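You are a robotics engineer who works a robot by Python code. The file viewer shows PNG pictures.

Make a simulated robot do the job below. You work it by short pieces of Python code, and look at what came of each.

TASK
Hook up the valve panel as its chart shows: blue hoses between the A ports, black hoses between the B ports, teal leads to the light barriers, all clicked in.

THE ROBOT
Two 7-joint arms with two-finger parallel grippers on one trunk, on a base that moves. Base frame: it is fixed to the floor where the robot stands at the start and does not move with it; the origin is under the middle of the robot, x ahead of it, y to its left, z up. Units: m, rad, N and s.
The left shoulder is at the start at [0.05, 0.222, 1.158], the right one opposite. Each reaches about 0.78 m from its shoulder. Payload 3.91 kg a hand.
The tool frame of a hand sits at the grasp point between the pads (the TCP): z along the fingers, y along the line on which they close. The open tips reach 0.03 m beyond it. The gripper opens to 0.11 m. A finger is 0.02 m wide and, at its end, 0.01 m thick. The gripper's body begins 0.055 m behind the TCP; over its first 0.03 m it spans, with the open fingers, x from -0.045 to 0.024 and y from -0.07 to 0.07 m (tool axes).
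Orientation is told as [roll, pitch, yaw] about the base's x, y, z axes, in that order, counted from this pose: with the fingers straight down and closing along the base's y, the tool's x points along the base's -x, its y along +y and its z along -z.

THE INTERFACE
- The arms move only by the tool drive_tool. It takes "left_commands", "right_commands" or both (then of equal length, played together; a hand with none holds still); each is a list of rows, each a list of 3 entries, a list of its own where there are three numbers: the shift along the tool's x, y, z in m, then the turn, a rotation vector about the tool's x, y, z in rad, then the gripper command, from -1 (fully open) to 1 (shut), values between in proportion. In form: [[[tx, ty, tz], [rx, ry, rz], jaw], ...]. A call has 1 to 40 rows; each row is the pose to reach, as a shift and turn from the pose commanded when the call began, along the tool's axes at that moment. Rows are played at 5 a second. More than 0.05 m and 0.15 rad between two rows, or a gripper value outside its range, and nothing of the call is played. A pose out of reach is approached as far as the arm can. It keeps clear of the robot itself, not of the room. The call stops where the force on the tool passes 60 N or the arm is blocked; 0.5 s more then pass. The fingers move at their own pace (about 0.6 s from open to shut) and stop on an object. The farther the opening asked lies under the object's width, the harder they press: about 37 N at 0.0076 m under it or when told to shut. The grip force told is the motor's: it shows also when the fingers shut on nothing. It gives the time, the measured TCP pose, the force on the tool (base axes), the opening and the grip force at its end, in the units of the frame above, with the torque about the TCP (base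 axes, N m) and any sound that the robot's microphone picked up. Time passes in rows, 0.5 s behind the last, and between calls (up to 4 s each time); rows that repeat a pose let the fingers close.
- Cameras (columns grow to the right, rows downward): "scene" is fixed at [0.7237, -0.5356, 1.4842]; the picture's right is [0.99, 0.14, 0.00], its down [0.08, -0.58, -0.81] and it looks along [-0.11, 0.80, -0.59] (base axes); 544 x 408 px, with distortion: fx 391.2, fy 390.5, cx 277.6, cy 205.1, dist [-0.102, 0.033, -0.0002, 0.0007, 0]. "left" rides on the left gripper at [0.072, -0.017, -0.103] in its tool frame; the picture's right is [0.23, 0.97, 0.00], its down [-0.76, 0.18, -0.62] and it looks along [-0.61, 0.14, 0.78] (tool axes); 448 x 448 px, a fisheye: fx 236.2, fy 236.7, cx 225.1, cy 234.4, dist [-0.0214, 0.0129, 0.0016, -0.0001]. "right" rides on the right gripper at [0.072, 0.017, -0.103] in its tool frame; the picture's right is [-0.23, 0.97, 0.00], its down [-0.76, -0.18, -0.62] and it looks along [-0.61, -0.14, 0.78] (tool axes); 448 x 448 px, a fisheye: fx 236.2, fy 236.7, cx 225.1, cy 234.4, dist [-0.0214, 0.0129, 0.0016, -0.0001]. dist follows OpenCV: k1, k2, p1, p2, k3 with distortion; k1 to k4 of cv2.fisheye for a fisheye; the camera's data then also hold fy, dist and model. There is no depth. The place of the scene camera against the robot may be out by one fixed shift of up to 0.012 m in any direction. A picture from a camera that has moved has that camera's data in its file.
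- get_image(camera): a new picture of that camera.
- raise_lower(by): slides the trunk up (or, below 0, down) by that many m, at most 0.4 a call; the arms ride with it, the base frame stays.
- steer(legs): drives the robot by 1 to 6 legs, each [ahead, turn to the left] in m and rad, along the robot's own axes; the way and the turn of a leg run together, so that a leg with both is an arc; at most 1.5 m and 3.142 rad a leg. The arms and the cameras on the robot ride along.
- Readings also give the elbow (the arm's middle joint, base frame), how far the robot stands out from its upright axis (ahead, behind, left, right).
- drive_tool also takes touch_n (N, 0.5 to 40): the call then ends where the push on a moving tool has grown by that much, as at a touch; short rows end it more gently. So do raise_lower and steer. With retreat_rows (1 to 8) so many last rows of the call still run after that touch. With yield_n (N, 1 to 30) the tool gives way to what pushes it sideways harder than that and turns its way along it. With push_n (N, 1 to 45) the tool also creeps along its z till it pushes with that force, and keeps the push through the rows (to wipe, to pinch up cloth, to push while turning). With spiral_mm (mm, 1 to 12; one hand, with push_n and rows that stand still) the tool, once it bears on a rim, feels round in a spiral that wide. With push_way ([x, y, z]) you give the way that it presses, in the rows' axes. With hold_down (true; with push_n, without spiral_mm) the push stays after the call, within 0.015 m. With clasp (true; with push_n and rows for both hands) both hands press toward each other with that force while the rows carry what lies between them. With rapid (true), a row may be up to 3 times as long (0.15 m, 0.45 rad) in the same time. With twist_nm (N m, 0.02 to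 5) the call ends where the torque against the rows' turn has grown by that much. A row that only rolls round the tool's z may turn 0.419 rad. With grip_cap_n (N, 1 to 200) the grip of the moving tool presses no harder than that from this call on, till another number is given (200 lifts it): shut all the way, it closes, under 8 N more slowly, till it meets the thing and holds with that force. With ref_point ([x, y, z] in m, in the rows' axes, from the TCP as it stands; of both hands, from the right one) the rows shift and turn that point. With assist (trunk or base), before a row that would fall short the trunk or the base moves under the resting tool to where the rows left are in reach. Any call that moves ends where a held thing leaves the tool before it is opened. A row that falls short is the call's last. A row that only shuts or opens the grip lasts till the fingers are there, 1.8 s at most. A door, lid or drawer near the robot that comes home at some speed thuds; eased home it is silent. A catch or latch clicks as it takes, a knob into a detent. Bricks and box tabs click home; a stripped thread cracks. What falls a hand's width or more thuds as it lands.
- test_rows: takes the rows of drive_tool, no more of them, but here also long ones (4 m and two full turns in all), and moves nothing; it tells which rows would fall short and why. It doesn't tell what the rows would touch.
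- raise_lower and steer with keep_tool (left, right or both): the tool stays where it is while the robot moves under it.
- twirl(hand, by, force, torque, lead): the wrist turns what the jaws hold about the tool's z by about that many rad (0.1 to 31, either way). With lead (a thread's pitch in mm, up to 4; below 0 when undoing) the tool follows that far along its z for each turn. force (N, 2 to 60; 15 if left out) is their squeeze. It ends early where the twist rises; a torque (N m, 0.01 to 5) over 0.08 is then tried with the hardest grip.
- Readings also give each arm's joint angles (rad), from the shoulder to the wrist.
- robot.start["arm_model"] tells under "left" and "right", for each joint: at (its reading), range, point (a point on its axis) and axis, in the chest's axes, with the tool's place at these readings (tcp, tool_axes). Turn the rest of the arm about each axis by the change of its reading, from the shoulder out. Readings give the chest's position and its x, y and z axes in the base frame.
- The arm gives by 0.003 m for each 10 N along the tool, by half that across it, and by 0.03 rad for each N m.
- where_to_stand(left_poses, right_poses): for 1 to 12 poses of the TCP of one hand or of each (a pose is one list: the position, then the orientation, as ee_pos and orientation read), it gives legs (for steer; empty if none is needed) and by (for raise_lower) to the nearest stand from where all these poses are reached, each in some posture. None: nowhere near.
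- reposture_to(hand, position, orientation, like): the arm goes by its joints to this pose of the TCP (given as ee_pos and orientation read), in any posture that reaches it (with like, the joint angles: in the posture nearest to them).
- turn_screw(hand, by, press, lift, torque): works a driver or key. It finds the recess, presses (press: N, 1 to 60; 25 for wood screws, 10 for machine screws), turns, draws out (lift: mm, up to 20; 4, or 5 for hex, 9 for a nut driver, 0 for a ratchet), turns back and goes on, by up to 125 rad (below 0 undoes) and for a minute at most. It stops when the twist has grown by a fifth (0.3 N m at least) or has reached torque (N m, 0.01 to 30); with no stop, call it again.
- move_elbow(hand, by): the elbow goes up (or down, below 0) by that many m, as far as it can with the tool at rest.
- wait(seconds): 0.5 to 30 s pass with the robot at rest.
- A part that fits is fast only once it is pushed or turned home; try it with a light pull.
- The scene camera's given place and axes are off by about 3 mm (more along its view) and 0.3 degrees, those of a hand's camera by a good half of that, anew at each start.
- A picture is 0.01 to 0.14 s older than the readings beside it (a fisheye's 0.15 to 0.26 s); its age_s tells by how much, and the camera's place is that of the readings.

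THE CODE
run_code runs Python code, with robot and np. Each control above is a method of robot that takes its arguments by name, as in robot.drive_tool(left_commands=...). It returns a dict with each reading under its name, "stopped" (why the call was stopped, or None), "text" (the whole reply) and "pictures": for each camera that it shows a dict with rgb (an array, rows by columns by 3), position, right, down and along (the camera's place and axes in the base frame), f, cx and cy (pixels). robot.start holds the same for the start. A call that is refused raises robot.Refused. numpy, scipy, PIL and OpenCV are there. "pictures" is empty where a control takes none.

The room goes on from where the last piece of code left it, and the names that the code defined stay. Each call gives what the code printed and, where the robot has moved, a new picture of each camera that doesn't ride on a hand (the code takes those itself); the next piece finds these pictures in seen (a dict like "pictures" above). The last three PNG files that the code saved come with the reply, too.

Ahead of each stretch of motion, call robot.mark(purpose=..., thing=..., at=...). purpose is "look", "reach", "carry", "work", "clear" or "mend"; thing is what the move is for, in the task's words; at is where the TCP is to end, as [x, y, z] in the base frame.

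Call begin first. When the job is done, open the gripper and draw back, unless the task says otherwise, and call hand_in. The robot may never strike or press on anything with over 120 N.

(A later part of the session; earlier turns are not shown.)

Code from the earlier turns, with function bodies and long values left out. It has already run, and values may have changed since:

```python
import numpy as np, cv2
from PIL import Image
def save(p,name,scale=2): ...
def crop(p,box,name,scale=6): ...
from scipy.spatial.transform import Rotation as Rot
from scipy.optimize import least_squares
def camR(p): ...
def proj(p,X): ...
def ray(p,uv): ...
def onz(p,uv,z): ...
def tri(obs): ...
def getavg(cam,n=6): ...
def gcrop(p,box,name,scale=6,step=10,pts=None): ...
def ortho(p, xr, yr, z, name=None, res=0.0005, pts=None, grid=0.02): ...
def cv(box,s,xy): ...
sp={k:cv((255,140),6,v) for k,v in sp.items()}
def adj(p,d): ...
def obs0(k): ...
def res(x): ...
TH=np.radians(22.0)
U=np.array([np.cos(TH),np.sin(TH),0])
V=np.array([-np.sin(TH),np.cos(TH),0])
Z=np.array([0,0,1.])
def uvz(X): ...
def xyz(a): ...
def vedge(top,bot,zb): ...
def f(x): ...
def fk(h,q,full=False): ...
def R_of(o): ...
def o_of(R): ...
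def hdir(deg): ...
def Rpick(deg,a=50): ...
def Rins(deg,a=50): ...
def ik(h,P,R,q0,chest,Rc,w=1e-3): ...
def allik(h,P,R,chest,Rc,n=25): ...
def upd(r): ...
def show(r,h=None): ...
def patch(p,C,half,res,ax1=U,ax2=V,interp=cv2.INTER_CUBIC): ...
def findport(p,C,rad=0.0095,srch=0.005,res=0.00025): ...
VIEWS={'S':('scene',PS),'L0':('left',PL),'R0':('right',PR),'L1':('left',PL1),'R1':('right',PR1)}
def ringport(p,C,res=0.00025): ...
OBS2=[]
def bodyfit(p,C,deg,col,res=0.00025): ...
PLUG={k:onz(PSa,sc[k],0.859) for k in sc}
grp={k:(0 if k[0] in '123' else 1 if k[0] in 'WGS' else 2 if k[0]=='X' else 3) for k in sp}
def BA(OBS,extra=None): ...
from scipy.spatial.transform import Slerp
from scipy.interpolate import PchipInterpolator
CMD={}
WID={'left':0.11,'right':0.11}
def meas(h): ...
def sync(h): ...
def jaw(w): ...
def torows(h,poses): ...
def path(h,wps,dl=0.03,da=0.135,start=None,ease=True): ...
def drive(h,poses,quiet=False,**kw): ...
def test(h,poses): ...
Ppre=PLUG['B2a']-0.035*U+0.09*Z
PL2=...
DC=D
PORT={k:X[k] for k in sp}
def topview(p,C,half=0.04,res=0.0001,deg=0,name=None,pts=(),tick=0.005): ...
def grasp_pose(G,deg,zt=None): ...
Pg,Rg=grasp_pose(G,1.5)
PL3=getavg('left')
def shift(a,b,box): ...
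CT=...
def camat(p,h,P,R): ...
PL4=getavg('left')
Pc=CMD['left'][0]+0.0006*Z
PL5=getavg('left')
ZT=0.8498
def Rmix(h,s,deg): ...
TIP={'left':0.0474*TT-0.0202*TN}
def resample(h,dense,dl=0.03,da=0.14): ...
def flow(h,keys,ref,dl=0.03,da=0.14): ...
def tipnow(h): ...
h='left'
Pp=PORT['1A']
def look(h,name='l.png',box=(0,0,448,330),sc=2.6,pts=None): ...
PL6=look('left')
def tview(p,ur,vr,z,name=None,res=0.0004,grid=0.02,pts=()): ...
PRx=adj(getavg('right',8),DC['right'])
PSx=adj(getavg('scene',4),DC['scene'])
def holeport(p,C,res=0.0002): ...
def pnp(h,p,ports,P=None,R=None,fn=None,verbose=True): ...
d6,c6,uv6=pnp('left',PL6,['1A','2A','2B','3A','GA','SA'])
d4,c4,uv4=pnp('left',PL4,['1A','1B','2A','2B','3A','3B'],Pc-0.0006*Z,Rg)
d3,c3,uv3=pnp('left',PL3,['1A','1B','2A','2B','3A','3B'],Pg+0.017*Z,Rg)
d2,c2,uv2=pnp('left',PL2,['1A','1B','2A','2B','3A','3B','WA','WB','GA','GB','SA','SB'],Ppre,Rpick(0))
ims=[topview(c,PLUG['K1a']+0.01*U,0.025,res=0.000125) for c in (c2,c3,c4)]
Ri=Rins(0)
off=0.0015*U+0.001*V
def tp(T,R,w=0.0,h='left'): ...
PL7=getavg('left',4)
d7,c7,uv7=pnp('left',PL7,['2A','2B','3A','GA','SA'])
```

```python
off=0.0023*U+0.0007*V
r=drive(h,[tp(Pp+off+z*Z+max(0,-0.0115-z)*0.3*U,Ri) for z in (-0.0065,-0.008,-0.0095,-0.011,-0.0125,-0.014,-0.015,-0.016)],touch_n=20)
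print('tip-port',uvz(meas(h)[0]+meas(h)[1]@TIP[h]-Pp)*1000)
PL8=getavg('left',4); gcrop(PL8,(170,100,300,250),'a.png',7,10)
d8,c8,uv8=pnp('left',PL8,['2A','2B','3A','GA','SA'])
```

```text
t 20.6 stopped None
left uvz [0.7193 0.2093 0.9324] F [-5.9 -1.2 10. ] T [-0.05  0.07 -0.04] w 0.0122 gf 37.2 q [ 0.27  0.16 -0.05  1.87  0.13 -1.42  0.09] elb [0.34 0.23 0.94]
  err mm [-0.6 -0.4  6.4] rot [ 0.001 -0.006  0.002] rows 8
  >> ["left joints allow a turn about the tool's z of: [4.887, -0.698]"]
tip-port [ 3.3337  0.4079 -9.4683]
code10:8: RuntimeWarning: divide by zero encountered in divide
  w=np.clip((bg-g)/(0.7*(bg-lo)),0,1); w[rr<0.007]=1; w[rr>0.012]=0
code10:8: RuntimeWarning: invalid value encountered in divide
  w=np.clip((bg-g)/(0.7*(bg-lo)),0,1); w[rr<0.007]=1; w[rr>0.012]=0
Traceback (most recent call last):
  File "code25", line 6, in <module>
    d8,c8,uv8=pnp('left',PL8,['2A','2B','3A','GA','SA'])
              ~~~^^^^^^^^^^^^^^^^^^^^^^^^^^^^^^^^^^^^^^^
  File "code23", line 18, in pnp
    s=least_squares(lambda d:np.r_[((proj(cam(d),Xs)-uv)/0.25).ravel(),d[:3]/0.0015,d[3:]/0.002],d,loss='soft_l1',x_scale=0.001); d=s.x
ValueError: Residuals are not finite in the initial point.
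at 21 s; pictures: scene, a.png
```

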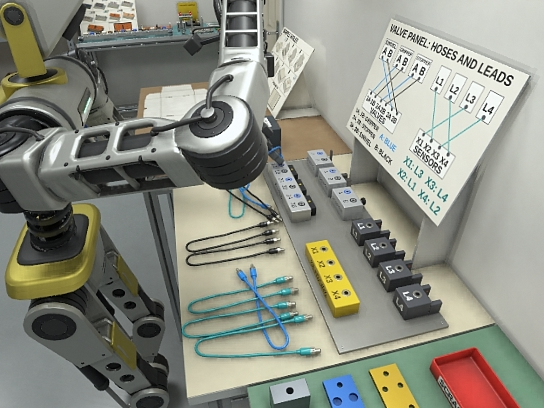

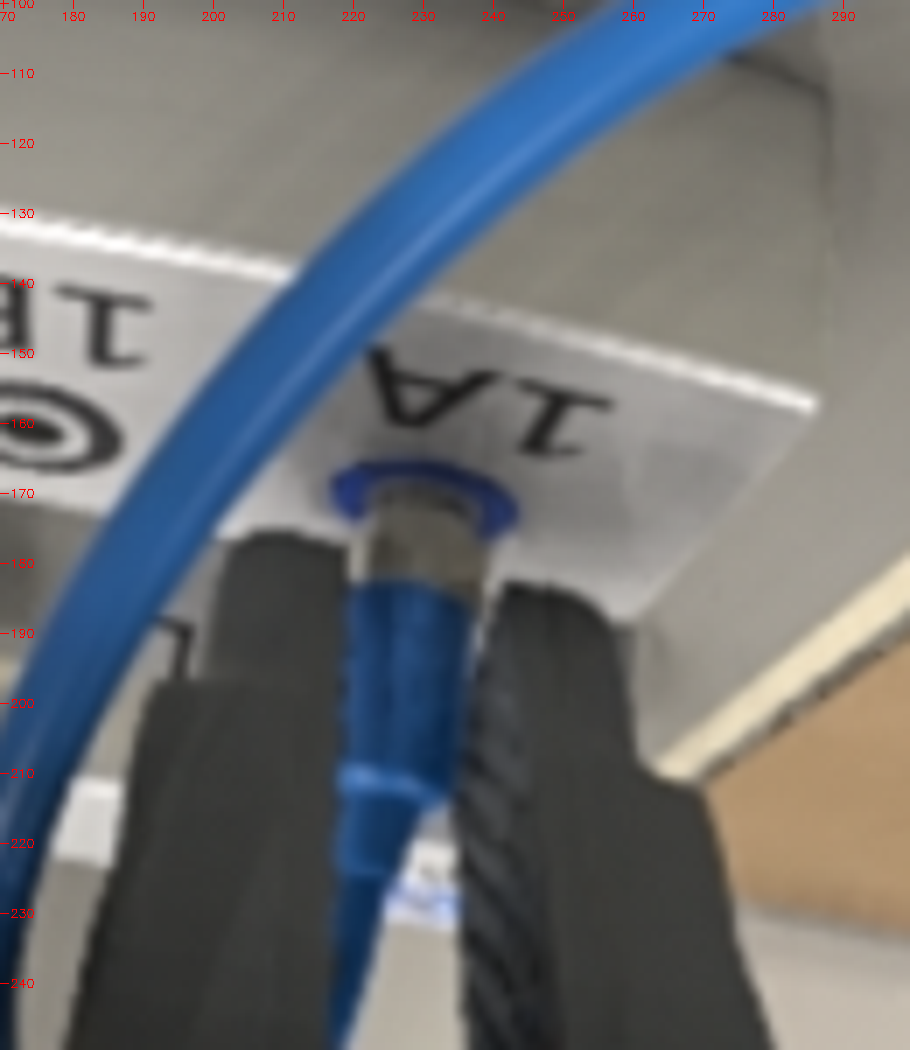

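```python
off=0.0023*U+0.0005*V
r=drive(h,[tp(Pp+off+z*Z,Ri) for z in (-0.017,-0.018,-0.019,-0.020,-0.021,-0.022)],touch_n=13)
print('tip-port',uvz(meas(h)[0]+meas(h)[1]@TIP[h]-Pp)*1000)
print(r['text'])
PL9=getavg('left',4); gcrop(PL9,(170,100,300,250),'a.png',7,10)
```

```text
t 22.2 stopped None
left uvz [0.718  0.2099 0.9289] F [-4.  -0.1 14.2] T [ 0.04 -0.09  0.04] w 0.0122 gf 36.7 q [ 0.26  0.16 -0.05  1.86  0.12 -1.4   0.09] elb [0.34 0.23 0.94]
  err mm [-0.5  0.5  8.9] rot [ 0.004 -0.014  0.005] rows 6
  >> ["left joints allow a turn about the tool's z of: [4.887, -0.698]", 'heard: snap']
tip-port [  2.4498   1.2435 -12.8025]
clock: 22.2
left_ee_pos: [0.5871, 0.4636, 0.9289]
left_orientation: [0.005, -0.712, 0.386]
left_contact_force: [-3.7, -1.6, 14.2]
left_wrist_torque: [0.07, -0.07, 0.04]
left_width: 0.0122
left_finger_force: 36.7
left_joint angles: [0.26, 0.155, -0.049, 1.862, 0.119, -1.403, 0.087]
left_elbow: [0.2304, 0.3414, 0.9404]
right_ee_pos: [0.5914, 0.1126, 1.2111]
right_orientation: [-0.001, -0.002, 0.389]
right_contact_force: [-0.5, -0.6, 0.1]
right_wrist_torque: [0.01, 0.03, -0.02]
right_width: 0.11
right_finger_force: 0.0
right_joint angles: [1.747, 0.438, -1.183, 1.712, -1.326, 1.998, -1.782]
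right_elbow: [0.6175, -0.1464, 1.272]
left joints allow a turn about the tool's z of: [4.887, -0.698]
trunk travel left (down, up): [-0.46, 0.022]
robot x, y, heading: [0.1953, 0.0391, 0.39]
stands out: [0.551, 0.293, 0.317, 0.399]
chest position: [0.1943, 0.037, 1.2201]
chest axes: [[0.9252, 0.3794, 0.0018], [-0.3794, 0.9252, 0.0006], [-0.0015, -0.0012, 1.0]]
heard: snap
at 22 s; pictures: scene, a.png
```

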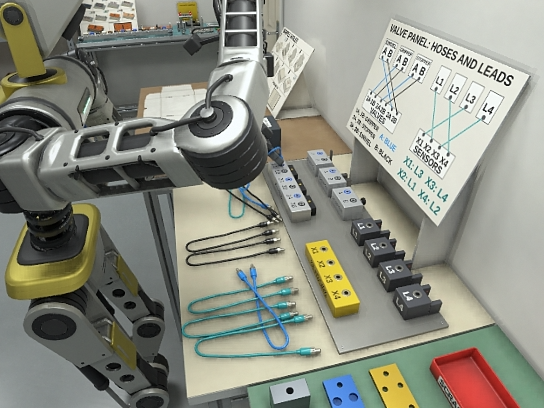

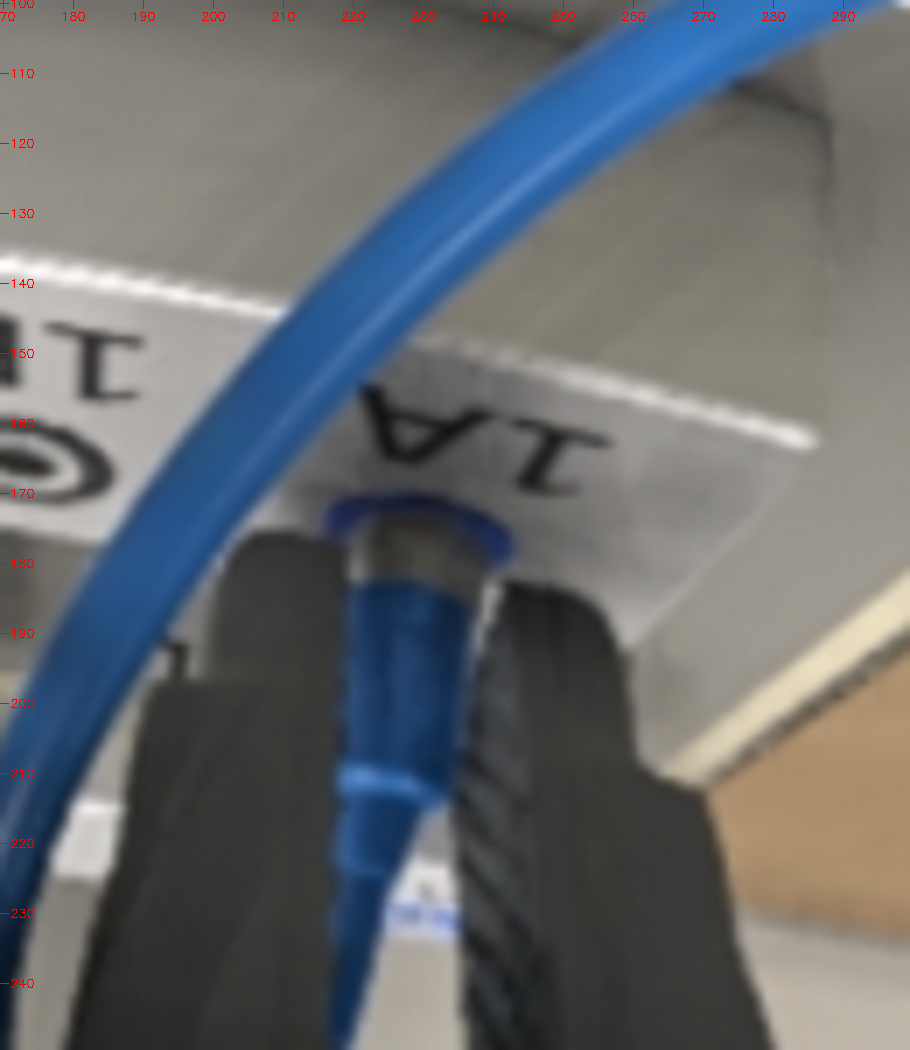

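```python
off=0.002*U+0.0005*V
r=drive(h,[tp(Pp+off+z*Z,Ri) for z in (-0.016,-0.012,-0.0095,-0.009)])
print('tip-port',uvz(meas(h)[0]+meas(h)[1]@TIP[h]-Pp)*1000)
PL10=getavg('left',4); gcrop(PL10,(170,100,300,250),'a.png',7,10)
```

```text
t 23.1 stopped None
left uvz [0.7193 0.2088 0.9298] F [ 1.4 -1.5 -5.2] T [ 0.02  0.05 -0.04] w 0.0122 gf 36.3 q [ 0.27  0.16 -0.05  1.86  0.12 -1.44  0.09] elb [0.34 0.23 0.94]
  err mm [ 1.1 -0.6 -3.2] rot [0.002 0.008 0.003] rows 4
  >> ["left joints allow a turn about the tool's z of: [4.712, -0.698]"]
tip-port [  2.7052   0.06   -12.3502]
at 23 s; pictures: scene, a.png
```

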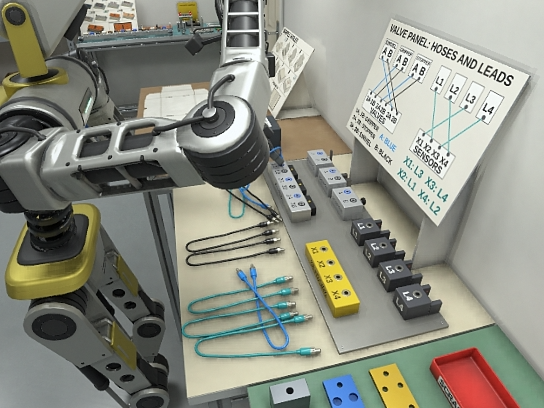

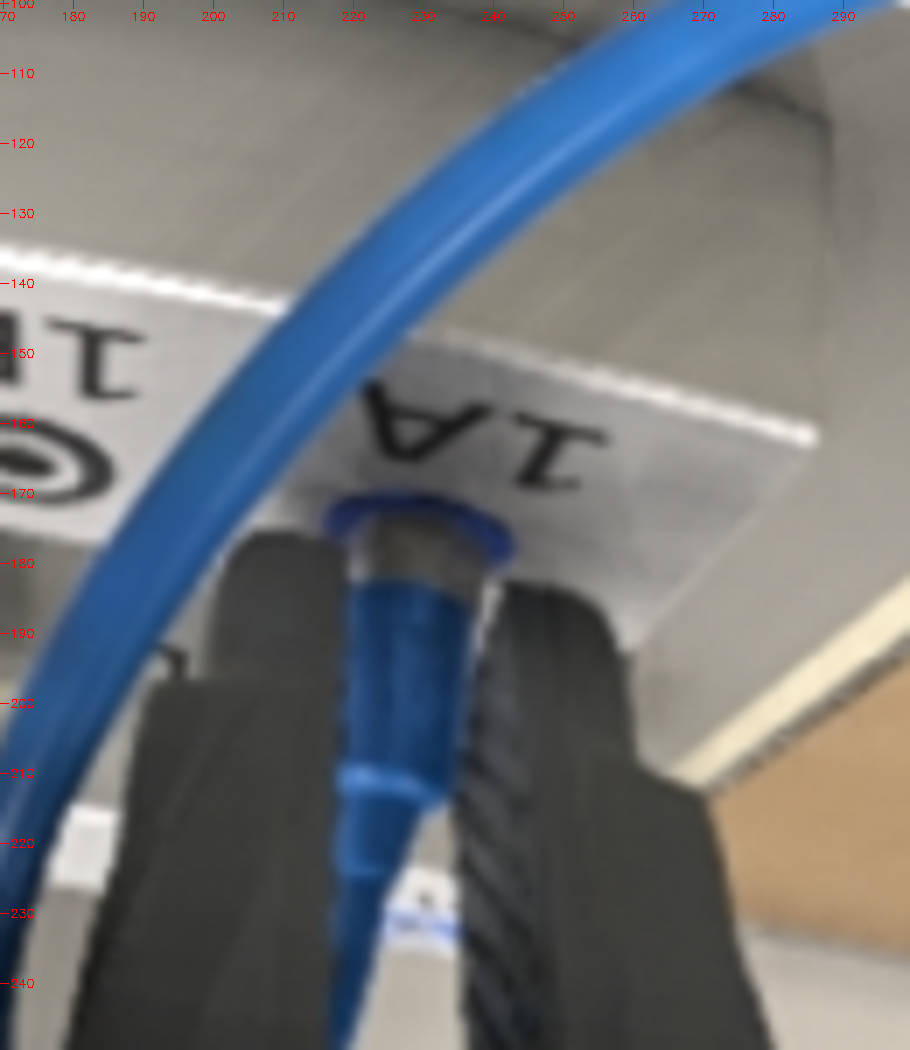

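```python
Pn=tp(Pp+off-0.012*Z,Ri)[0]
robot.mark(purpose='clear',thing='blue hose plug in 1A',at=list(Pn-0.075*U+0.055*Z))
ps=[(Pn,Ri,0.026),(Pn,Ri,0.026)]
ps+=path(h,[(Pn-0.02*U+0.012*Z,Ri,0.026),(Pn-0.075*U+0.055*Z,Ri,0.026)],dl=0.022,start=(Pn,Ri,0.026))
r=drive(h,ps)
def over(name='a.png',ur=(0.42,0.92),vr=(-0.1,0.38),res=0.00045):
    global PRx,PSx
    PRx=adj(getavg('right',6),DC['right']); PSx=adj(getavg('scene',3),DC['scene']); tview(PRx,ur,vr,0.8565,name,res=res)
over(); PL11=look('left')
gcrop(PSx,(200,120,340,250),'b.png',7)
```

```text
t 25.1 stopped None
left uvz [0.6438 0.2095 0.9862] F [ 0.1 -0.7 -0.8] T [ 0.02  0.01 -0.02] w 0.0263 gf 0.0 q [ 0.17  0.17  0.    2.24  0.15 -1.7   0.1 ] elb [0.31 0.23 0.93]
  err mm [0.6 0.  1.2] rot [-0.002 -0.003 -0.   ] rows 8
  >> ["left joints allow a turn about the tool's z of: [4.189, -0.524]"]
at 25 s; pictures: scene, a.png, l.png, b.png
```

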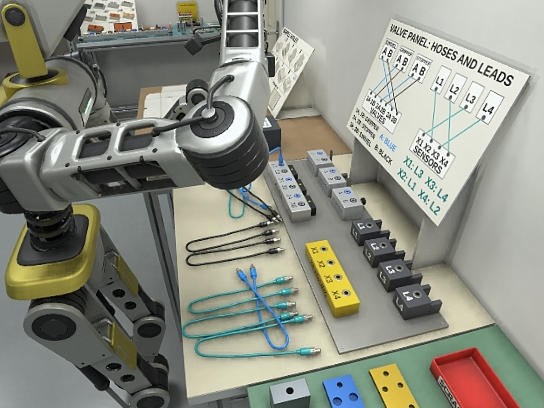

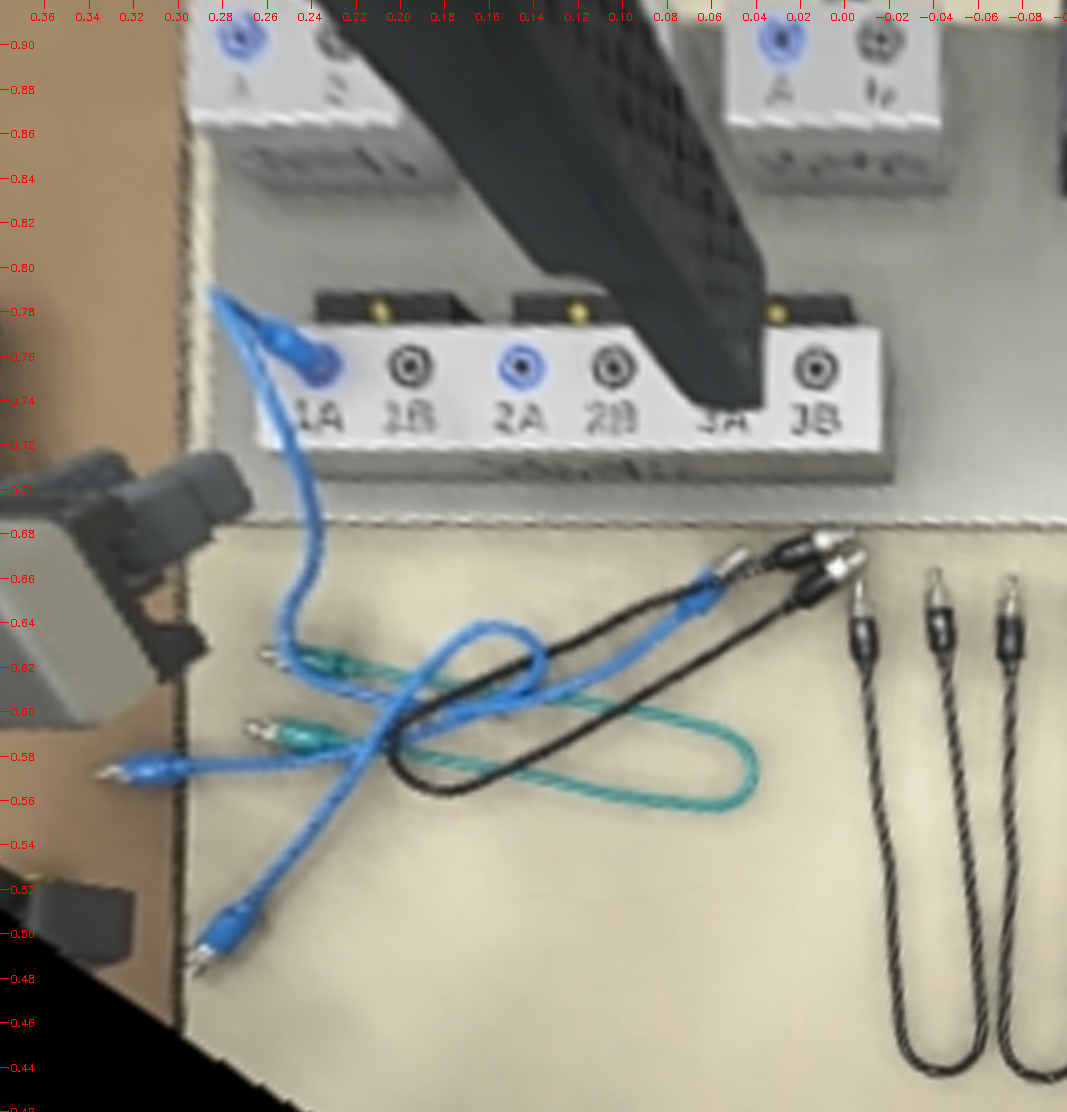

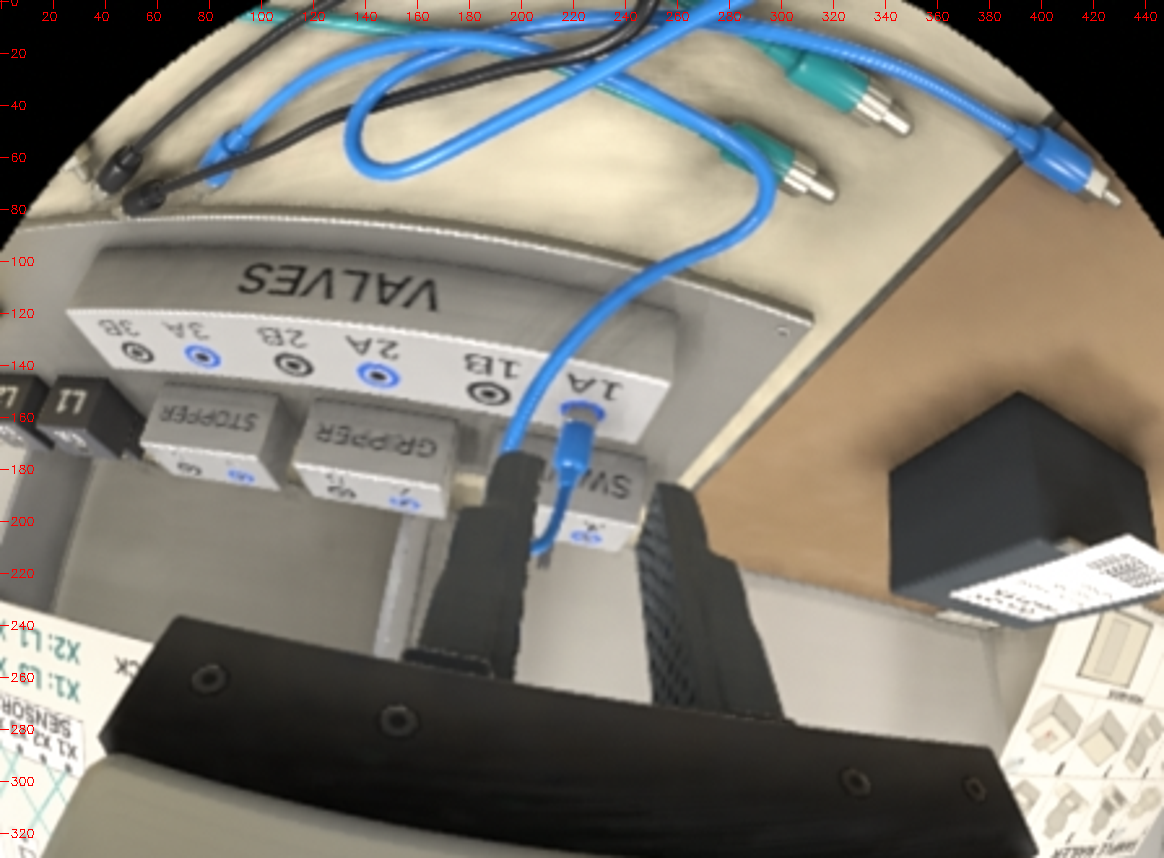

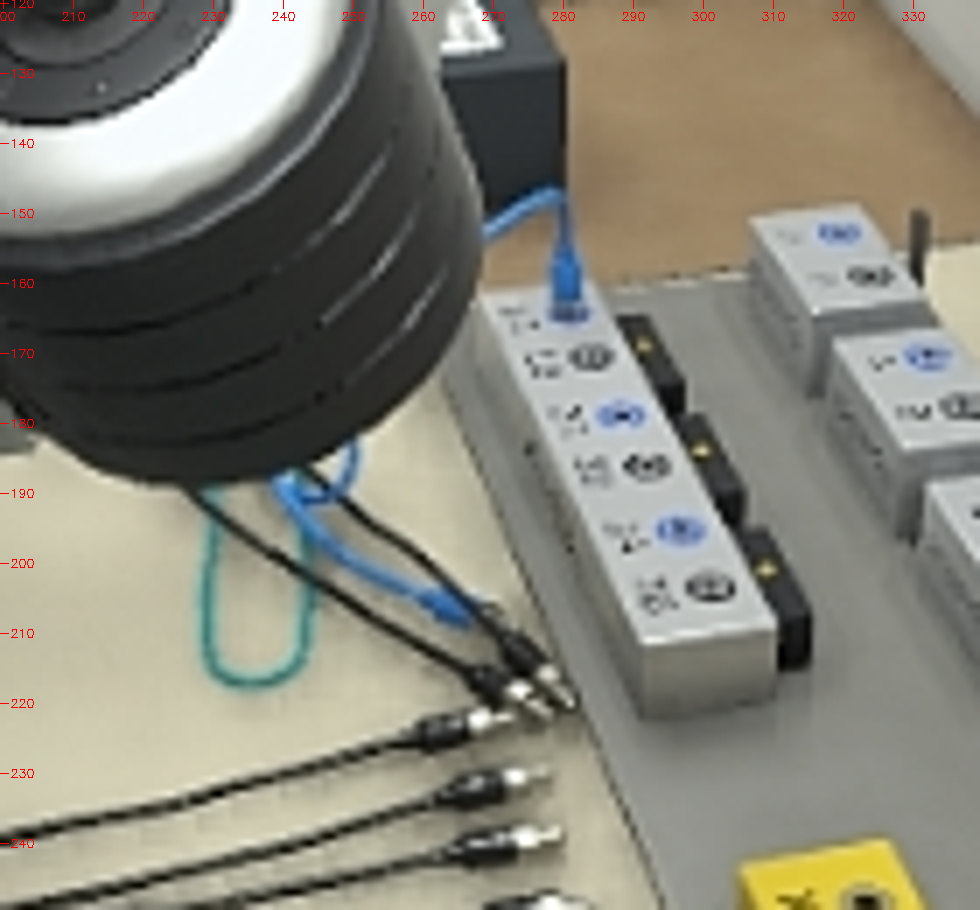

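```python
def axes_t(a):
    a=np.radians(a); return np.array([np.cos(a),0,np.sin(a)]),np.array([np.sin(a),0,-np.cos(a)])
RAD=0.0067
def drop(a): a=np.radians(a); return 0.01*np.sin(a)+0.03*np.cos(a)
def chord_ahead(a):
    a=np.radians(a); return -0.01*np.cos(a)+0.03*np.sin(a)+0.5*RAD*(1/np.tan(a)-np.tan(a))
print(chord_ahead(50),drop(50))
def pickpose(tip,deg,a,back=0.030,zt=None):
    """tip: nose tip of the lying plug; grasp chord centre 'back' behind it"""
    t=hdir(deg); P=np.array(tip)-(back+chord_ahead(a))*t; P[2]=(ZT if zt is None else zt)+drop(a); return P,Rpick(deg,a)
def flow2(h,keys,ref=np.zeros(3),dl=0.03,da=0.14,start=None):
    """keys: (ref point, R, w) after the commanded start"""
    P0,Rb=CMD[h] if start is None else start[:2]
    K=[(P0+Rb@ref,Rb,WID[h] if start is None else start[2])]+list(keys); t=[0]; cum=[0]
    for a,b in zip(K[:-1],K[1:]):
        an=Rot.from_matrix(a[1].T@b[1]).magnitude(); t.append(t[-1]+max(np.linalg.norm(b[0]-a[0])/dl,an/da,0.5))
    f=PchipInterpolator(t,np.array([k[0] for k in K])); sl=Slerp(t,Rot.from_matrix([k[1] for k in K])); ts=np.linspace(0,t[-1],300)
    Rs=sl(np.clip(ts,0,t[-1])).as_matrix(); ws=np.interp(ts,t,[k[2] for k in K])
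    return resample(h,[(f(a)-R@ref,R,w) for a,R,w in zip(ts,Rs,ws)],dl,da)
def slerp(Ra,Rb,s): return Slerp([0,1],Rot.from_matrix([Ra,Rb]))([s]).as_matrix()[0]
tipB=xyz([0.481,0.292,0.8565])
for a in (35,40,50):
    Pg,Rg=pickpose(tipB,142,a); Pm=0.5*(CMD[h][0]+Pg); Pm[2]=0.975
    poses=flow2(h,[(Pm,slerp(CMD[h][1],Rg,0.55),0.03),(Pg+0.045*Z,Rg,0.03),(Pg,Rg,0.03)]); print(a,uvz(Pg)); test(h,poses)
```

```text
0.01537206642595723 0.02694407272178596
35 [0.5137 0.2665 0.8801]
13 every row is in reach
40 [0.5147 0.2656 0.8792]
14 every row is in reach
50 [0.5168 0.2641 0.8767]
15 every row is in reach
at 25 s; pictures: scene
```

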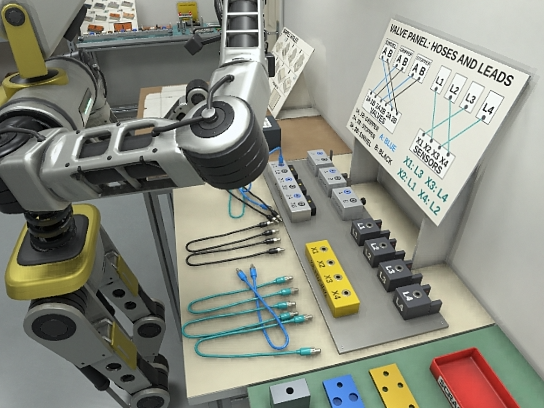

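```python
a=45; Pg,Rg=pickpose(tipB,142,a); Pm=0.5*(CMD[h][0]+Pg); Pm[2]=0.975
robot.mark(purpose='reach',thing='second blue hose plug',at=list(Pg))
r=drive(h,flow2(h,[(Pm,slerp(CMD[h][1],Rg,0.55),0.03),(Pg+0.04*Z,Rg,0.03)]))
def handcam(h,n=4):
    p=getavg(h,n); Pm,Rm=meas(h); Pc_,Rc_=CMD[h]
    Rg_=CT[h][1].T@camR(p); Rg_=Rg_.T; Pgv=p['position']-Rg_@CT[h][0]
    P=(Pm+Pc_+Pgv)/3; R=Rot.from_matrix([Rm,Rc_,Rg_]).mean().as_matrix()
    q=adj(camat(p,h,P,R),DC[h]); q['P']=P; q['R']=R; return q
c=handcam(h); print(uvz(c['P']-CMD[h][0])*1000)
gcrop(c,(0,0,448,330),'l.png',2.6,20)
topview(c,tipB-0.02*hdir(142),0.05,deg=142,name='a.png')
```

```text
t 28.1 stopped None
left uvz [0.5153 0.2661 0.918 ] F [0.  0.  0.2] T [0.04 0.03 0.01] w 0.0295 gf 0.0 q [ 1.24  0.83 -1.69  1.72  1.5  -2.01  0.3 ] elb [0.45 0.39 1.15]
  err mm [-0.5  1.3 -0.1] rot [0.004 0.002 0.   ] rows 13
  >> ["left joints allow a turn about the tool's z of: [3.316, -2.618]"]
[-0.3356  0.756  -0.1132]
at 28 s; pictures: scene, l.png, a.png
```

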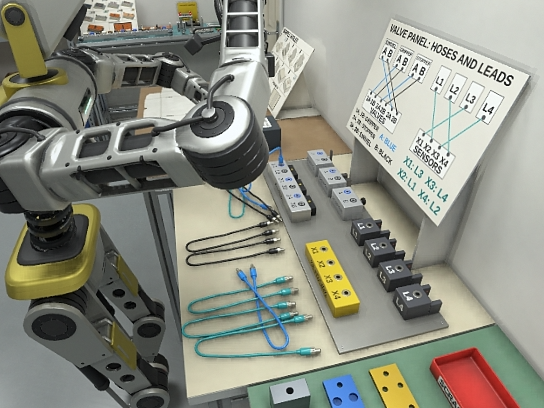

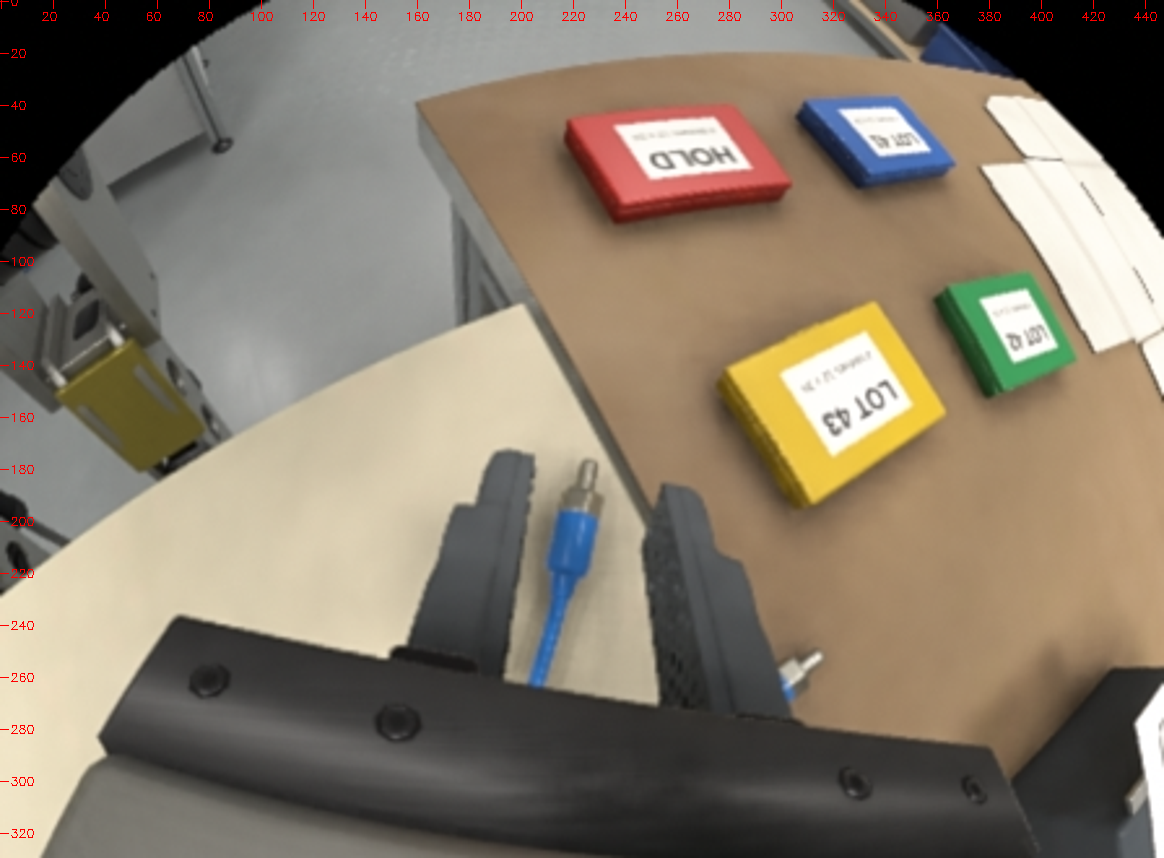

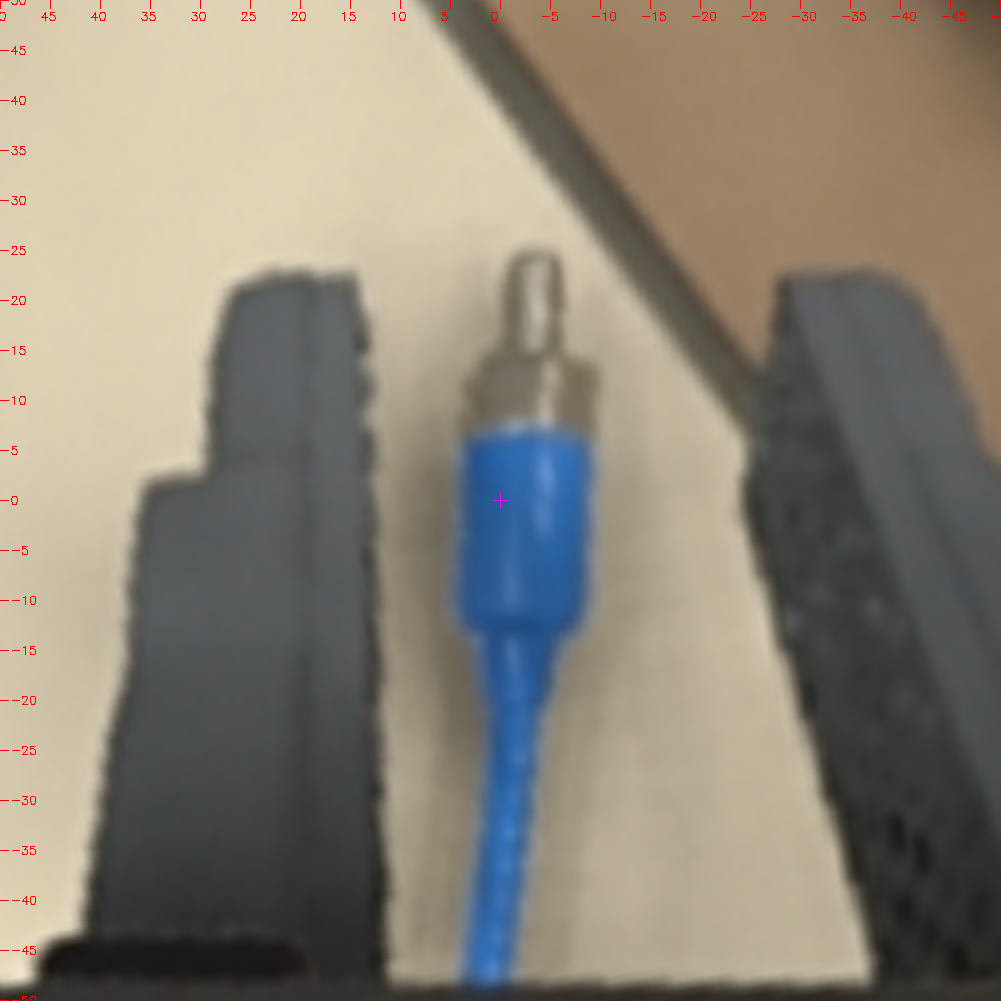

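```python
GR={}
def grab(h,tip,deg,a,w=None,back=0.030,side=0.0,zt=None,dz=-0.0007):
    Pg,Rg=pickpose(tip,deg,a,back,zt); Pg=Pg+side*np.cross(Z,hdir(deg))+dz*Z; w=WID[h] if w is None else w
    ps=path(h,[(Pg+0.016*Z,Rg,w),(Pg+0.004*Z,Rg,w)],dl=0.012,ease=False)+[(Pg+0.001*Z,Rg,w),(Pg,Rg,w)]
    r=drive(h,ps)
    F=r[h+'_contact_force']
    if r['stopped'] or F[2]>6 or np.hypot(F[0],F[1])>5: print('NOT CLOSING'); return None
    r=drive(h,[(Pg,Rg,0.0)])
    tt,tn=axes_t(a); TIP[h]=(back+chord_ahead(a))*tt-(drop(a)-RAD)*tn; GR[h]=dict(a=a,deg=deg,tt=tt,tn=tn)
    return r
def inhand(h,name='a.png',half=0.04):
    p=getavg(h,4); q=adj(camat(p,h,np.zeros(3),np.eye(3)),DC[h]); tt,tn=GR[h]['tt'],GR[h]['tn']; s=np.cross(tn,tt); res=0.0001
    im=patch(q,TIP[h]-0.015*tt,half,res,tt,s).copy(); n=im.shape[0]//2; r0=n-150
    for k in range(-50,25,5):
        i=r0-k*10; cv2.line(im,(0,i),(8,i),(255,0,0),1); cv2.putText(im,str(k),(10,i+4),0,.4,(255,0,0),1)
    for k in range(-30,35,5): cv2.line(im,(n-k*10,0),(n-k*10,8),(255,0,0),1); cv2.putText(im,str(k),(n-k*10-8,20),0,.4,(255,0,0),1)
    for k in (0,105,370): cv2.drawMarker(im,(n,r0+k),(255,0,255),cv2.MARKER_CROSS,15,1)
    Image.fromarray(im).save(name); return p
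def rel(C,deg,t,s): return np.array(C)+hdir(deg)*t/1000+np.cross(Z,hdir(deg))*s/1000
tip=rel(tipB-0.02*hdir(142),142,24.7,-3.5)
r=grab(h,tip,140,45,w=0.026); inhand(h)
```

```text
t 29.6 stopped None
left uvz [0.513  0.2704 0.8785] F [-1.5 -1.1  1.5] T [ 0.01 -0.05 -0.01] w 0.0269 gf 0.7 q [ 1.33  0.77 -1.94  1.66  1.53 -1.83  0.26] elb [0.46 0.38 1.16]
  err mm [-0.3  1.2  1.1] rot [0.003 0.003 0.003] rows 6
  >> ["left joints allow a turn about the tool's z of: [3.142, -2.618]"]
t 30.1 stopped None
left uvz [0.5132 0.2702 0.8785] F [-0.5 -1.3  3.3] T [-0.02 -0.    0.02] w 0.0124 gf 37.2 q [ 1.33  0.77 -1.94  1.66  1.53 -1.83  0.26] elb [0.46 0.38 1.16]
  err mm [-0.1  1.   1.1] rot [0.004 0.004 0.004] rows 1
  >> ["left joints allow a turn about the tool's z of: [3.142, -2.618]"]
at 30 s; pictures: scene, a.png
```

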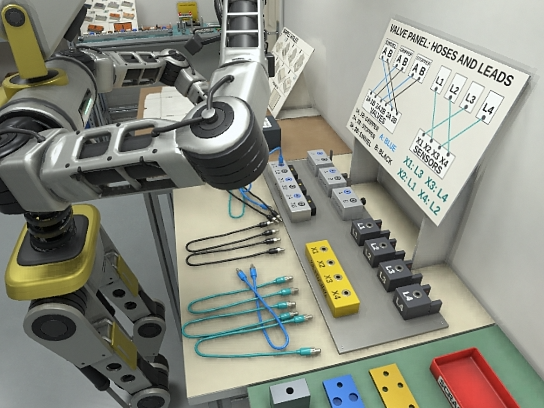

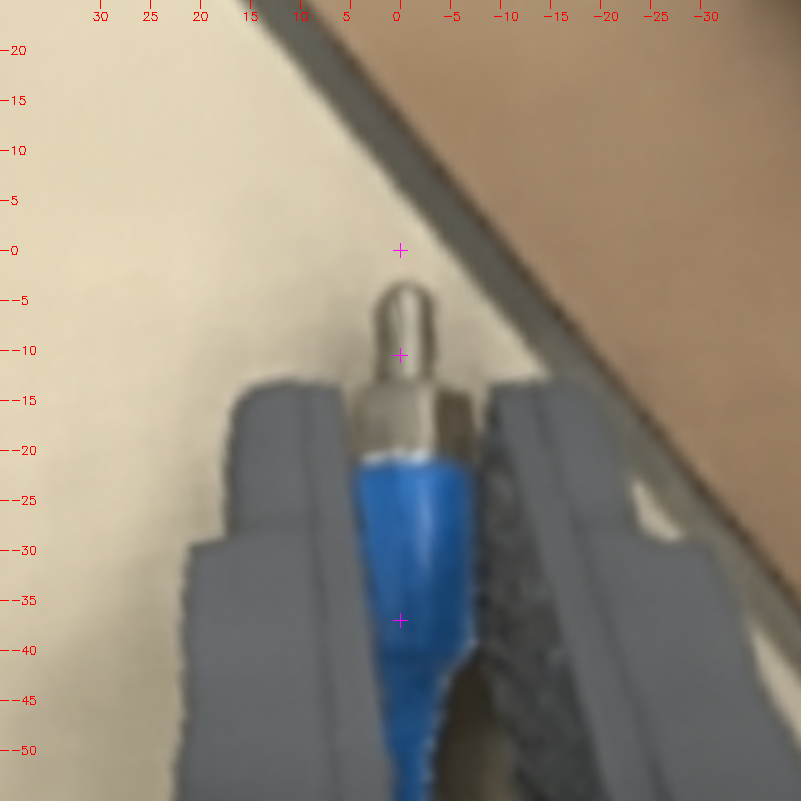

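```python
TIP[h]=TIP[h]-0.003*GR[h]['tt']
ports6=['1A','1B','2A','2B','3A','3B']
def addview(n,p,P,R,ks,uv):
    VIEWS[n]=('left',camat(p,'left',P,R))
    for k,x in zip(ks,uv): OBS2.append((n,k,x,0.25))
Pg1=xyz([0.6199,0.15,0.8791]); Rg1=Rpick(1.5)
addview('L3',PL3,Pg1+0.018*Z,Rg1,ports6,uv3); addview('L4',PL4,Pg1-0.003*Z,Rg1,ports6,uv4)
addview('L6',PL6,xyz([0.7166,0.2089,0.9558]),Rins(0),['1A','2A','2B','3A','GA','SA'],uv6)
addview('L7',PL7,xyz([0.7183,0.2100,0.9372]),Rins(0),['2A','2B','3A','GA','SA'],uv7)
import inspect
def BA(OBS,extra=None):
    pk=list(sp); gk=sorted({o[1] for o in OBS if o[1] not in sp}); vns=list(VIEWS)
    def unpack(x):
        D={'scene':x[0:6],'left':x[6:12],'right':x[12:18]}; th=x[18]; zs=x[19:24]; us=x[24:28]; vs=x[28:48]
        u=np.array([np.cos(th),np.sin(th),0]); v=np.cross(Z,u)
        X={k:u*us[grp[k]]+v*vs[i]+Z*zs[grp[k]] for i,k in enumerate(pk)}
        g=x[48:48+2*len(gk)].reshape(-1,2); X.update({k:np.r_[g[i],zs[4]] for i,k in enumerate(gk)})
        E=x[48+2*len(gk):].reshape(-1,6); return D,X,E
    def f(x):
        D,X,E=unpack(x); r=[]
        for i,vn in enumerate(vns):
            cam,P=VIEWS[vn]; pa=adj(P,D[cam]+E[i]); o=[a for a in OBS if a[0]==vn]
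            if o: r.append(((proj(pa,[X[a[1]] for a in o])-np.array([a[2] for a in o]))/np.array([[a[3]] for a in o])).ravel())
        vs=x[28:48]
        r.append(np.array([vs[0]-vs[1]-vs[2]+vs[3],vs[2]-vs[3]-vs[4]+vs[5],vs[0]-2*vs[2]+vs[4],vs[6]-vs[7]-vs[8]+vs[9],vs[8]-vs[9]-vs[10]+vs[11],vs[6]-2*vs[8]+vs[10],vs[12]-2*vs[13]+vs[14],vs[13]-2*vs[14]+vs[15],vs[16]-2*vs[17]+vs[18],vs[17]-2*vs[18]+vs[19]])/0.0002)
        r+=[x[0:3]/0.008,x[3:6]/0.004,x[6:9]/0.002,x[9:12]/0.003,x[12:15]/0.002,x[15:18]/0.003,(E[:,:3]/0.0009).ravel(),(E[:,3:]/0.0018).ravel()]
        if extra: r.append(extra(X))
        return np.concatenate(r)
    x0=np.r_[DC['scene'],DC['left'],DC['right'],TH,0.896,0.9036,0.888,0.9,0.859,0.737,0.867,0.738,0.866,[uvz(PORT[k])[1] for k in pk],np.array([PLUG[k][:2] for k in gk]).ravel(),np.zeros(6*len(vns))]
    s=least_squares(f,x0,loss='soft_l1',x_scale=0.001); D,X,E=unpack(s.x)
    cov=np.linalg.inv(s.jac.T@s.jac); sd=np.sqrt(np.diag(cov))
    print('rms',np.sqrt(np.mean(s.fun**2)),'th',np.degrees(s.x[18]),'z',s.x[19:24],'sd z',sd[19:24],'sd u',sd[24],'sd v',sd[28]); print(np.array(list(D.values()))); print(E)
    return D,X,E
def extra(X): return np.r_[(uvz(X['1A'])-[0.7388,0.2096,0.8925])/[0.0008,0.0006,0.0005],(X['B2a'][2]-0.8567)/0.0007]
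D,X,E=BA(OBS2,extra)
for k in sp: print(k,uvz(X[k]),(uvz(X[k]-PORT[k])*1000).round(1))
```

```text
rms 0.5211321072534055 th 21.67198435964825 z [0.8928 0.9003 0.8888 0.8968 0.8564] sd z [0.0005 0.0006 0.0007 0.0008 0.0006] sd u 0.0006379557946418987 sd v 0.0016052396301281908
[[ 0.0071  0.005   0.0084  0.0013  0.0025  0.0022]
 [-0.0008  0.001   0.0021 -0.001  -0.0005 -0.002 ]
 [-0.001  -0.0028 -0.0014  0.0011 -0.001  -0.0003]]
[[ 0.0001  0.0001  0.0001  0.0002  0.0004  0.0004]
 [ 0.0001 -0.      0.0008 -0.0003  0.0001  0.0002]
 [-0.0004 -0.0005  0.      0.0016 -0.0014  0.0008]
 [ 0.0004  0.001  -0.0003 -0.     -0.      0.0002]
 [ 0.0002  0.0001 -0.0003 -0.001   0.0008 -0.0009]
 [ 0.0004 -0.001   0.0001  0.0005 -0.0002 -0.0003]
 [-0.0002  0.0003 -0.0008  0.0002  0.0002 -0.0011]
 [-0.0004  0.0004  0.0009 -0.0005  0.0001 -0.0011]
 [ 0.     -0.0014 -0.0001 -0.0001 -0.0009  0.0012]
 [-0.0006  0.0004 -0.0001 -0.0001  0.0004  0.0001]]
1A [0.7387 0.2095 0.8928] [ 2.3  0.5 -1.8]
1B [0.7385 0.1715 0.8928] [ 2.3  0.3 -1.8]
2A [0.7383 0.1255 0.8928] [ 2.3  0.1 -1.8]
2B [0.738  0.0875 0.8928] [ 2.3 -0.2 -1.8]
3A [0.7378 0.0414 0.8928] [ 2.2 -0.4 -1.8]
3B [0.7376 0.0034 0.8928] [ 2.2 -0.7 -1.8]
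WA [0.8687 0.2353 0.9003] [ 2.9  0.5 -1.7]
WB [0.8685 0.1953 0.9003] [ 2.9  0.4 -1.7]
GA [0.8681 0.1254 0.9003] [ 2.9 -0.1 -1.7]
GB [0.8678 0.0855 0.9003] [ 2.9 -0.3 -1.7]
SA [0.8674 0.0155 0.9003] [ 2.8 -0.7 -1.7]
SB [ 0.8672 -0.0244  0.9003] [ 2.8 -0.8 -1.7]
X1 [ 0.7368 -0.1674  0.8888] [ 2.2 -1.4 -1.9]
X2 [ 0.7365 -0.2114  0.8888] [ 2.2 -1.6 -1.9]
X3 [ 0.7363 -0.2555  0.8888] [ 2.2 -1.8 -1.9]
X4 [ 0.736  -0.2996  0.8888] [ 2.1 -2.  -1.9]
L1 [ 0.8666 -0.1233  0.8968] [ 2.9 -1.2 -1.8]
L2 [ 0.8662 -0.1974  0.8968] [ 2.8 -1.6 -1.8]
L3 [ 0.8658 -0.2715  0.8968] [ 2.8 -2.  -1.8]
L4 [ 0.8654 -0.3456  0.8968] [ 2.8 -2.4 -1.8]
at 30 s; pictures: none, as the robot has not moved
```

```python
DC=D; PORT={k:X[k] for k in sp}; ZT=0.8498
Ri=Rins(0,45); T0=tipnow(h); Rb=CMD[h][1]; Pp=PORT['2A']
keys=[(T0+0.035*Z,slerp(Rb,Ri,0.05),0),(xyz([0.56,0.215,0.975]),slerp(Rb,Ri,0.5),0),(xyz([0.675,0.135,0.98]),slerp(Rb,Ri,0.92),0),(Pp+0.04*Z-0.006*U,Ri,0),(Pp+0.013*Z,Ri,0)]
poses=flow2(h,keys,TIP[h]); test(h,poses)
robot.mark(purpose='carry',thing='blue hose plug to port 2A',at=list(poses[-1][0]))
r=drive(h,poses)
def hover(h,port,name='a.png'):
    c=handcam(h); gcrop(c,(0,0,448,330),'l.png',2.6,20)
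    gcrop(c,(170,100,300,250),name,6,10,pts=[PORT[port],c['P']+c['R']@TIP[h]]); print('tip-port',uvz(c['P']+c['R']@TIP[h]-PORT[port])*1000); return c
c=hover(h,'2A'); over('b.png')
```

```text
17 every row is in reach
t 34.0 stopped None
left uvz [0.7154 0.1265 0.9464] F [-0.1 -0.2  0.3] T [0.01 0.03 0.  ] w 0.0124 gf 37.2 q [ 1.3   0.76 -1.72  1.92  0.45 -1.14  1.48] elb [0.46 0.38 1.16]
  err mm [-1.3  1.1 -0.5] rot [0.002 0.    0.001] rows 17
  >> ["left joints allow a turn about the tool's z of: [5.061, -2.793]"]
tip-port [-0.9856  0.6734 12.7284]
at 34 s; pictures: scene, l.png, a.png, b.png
```

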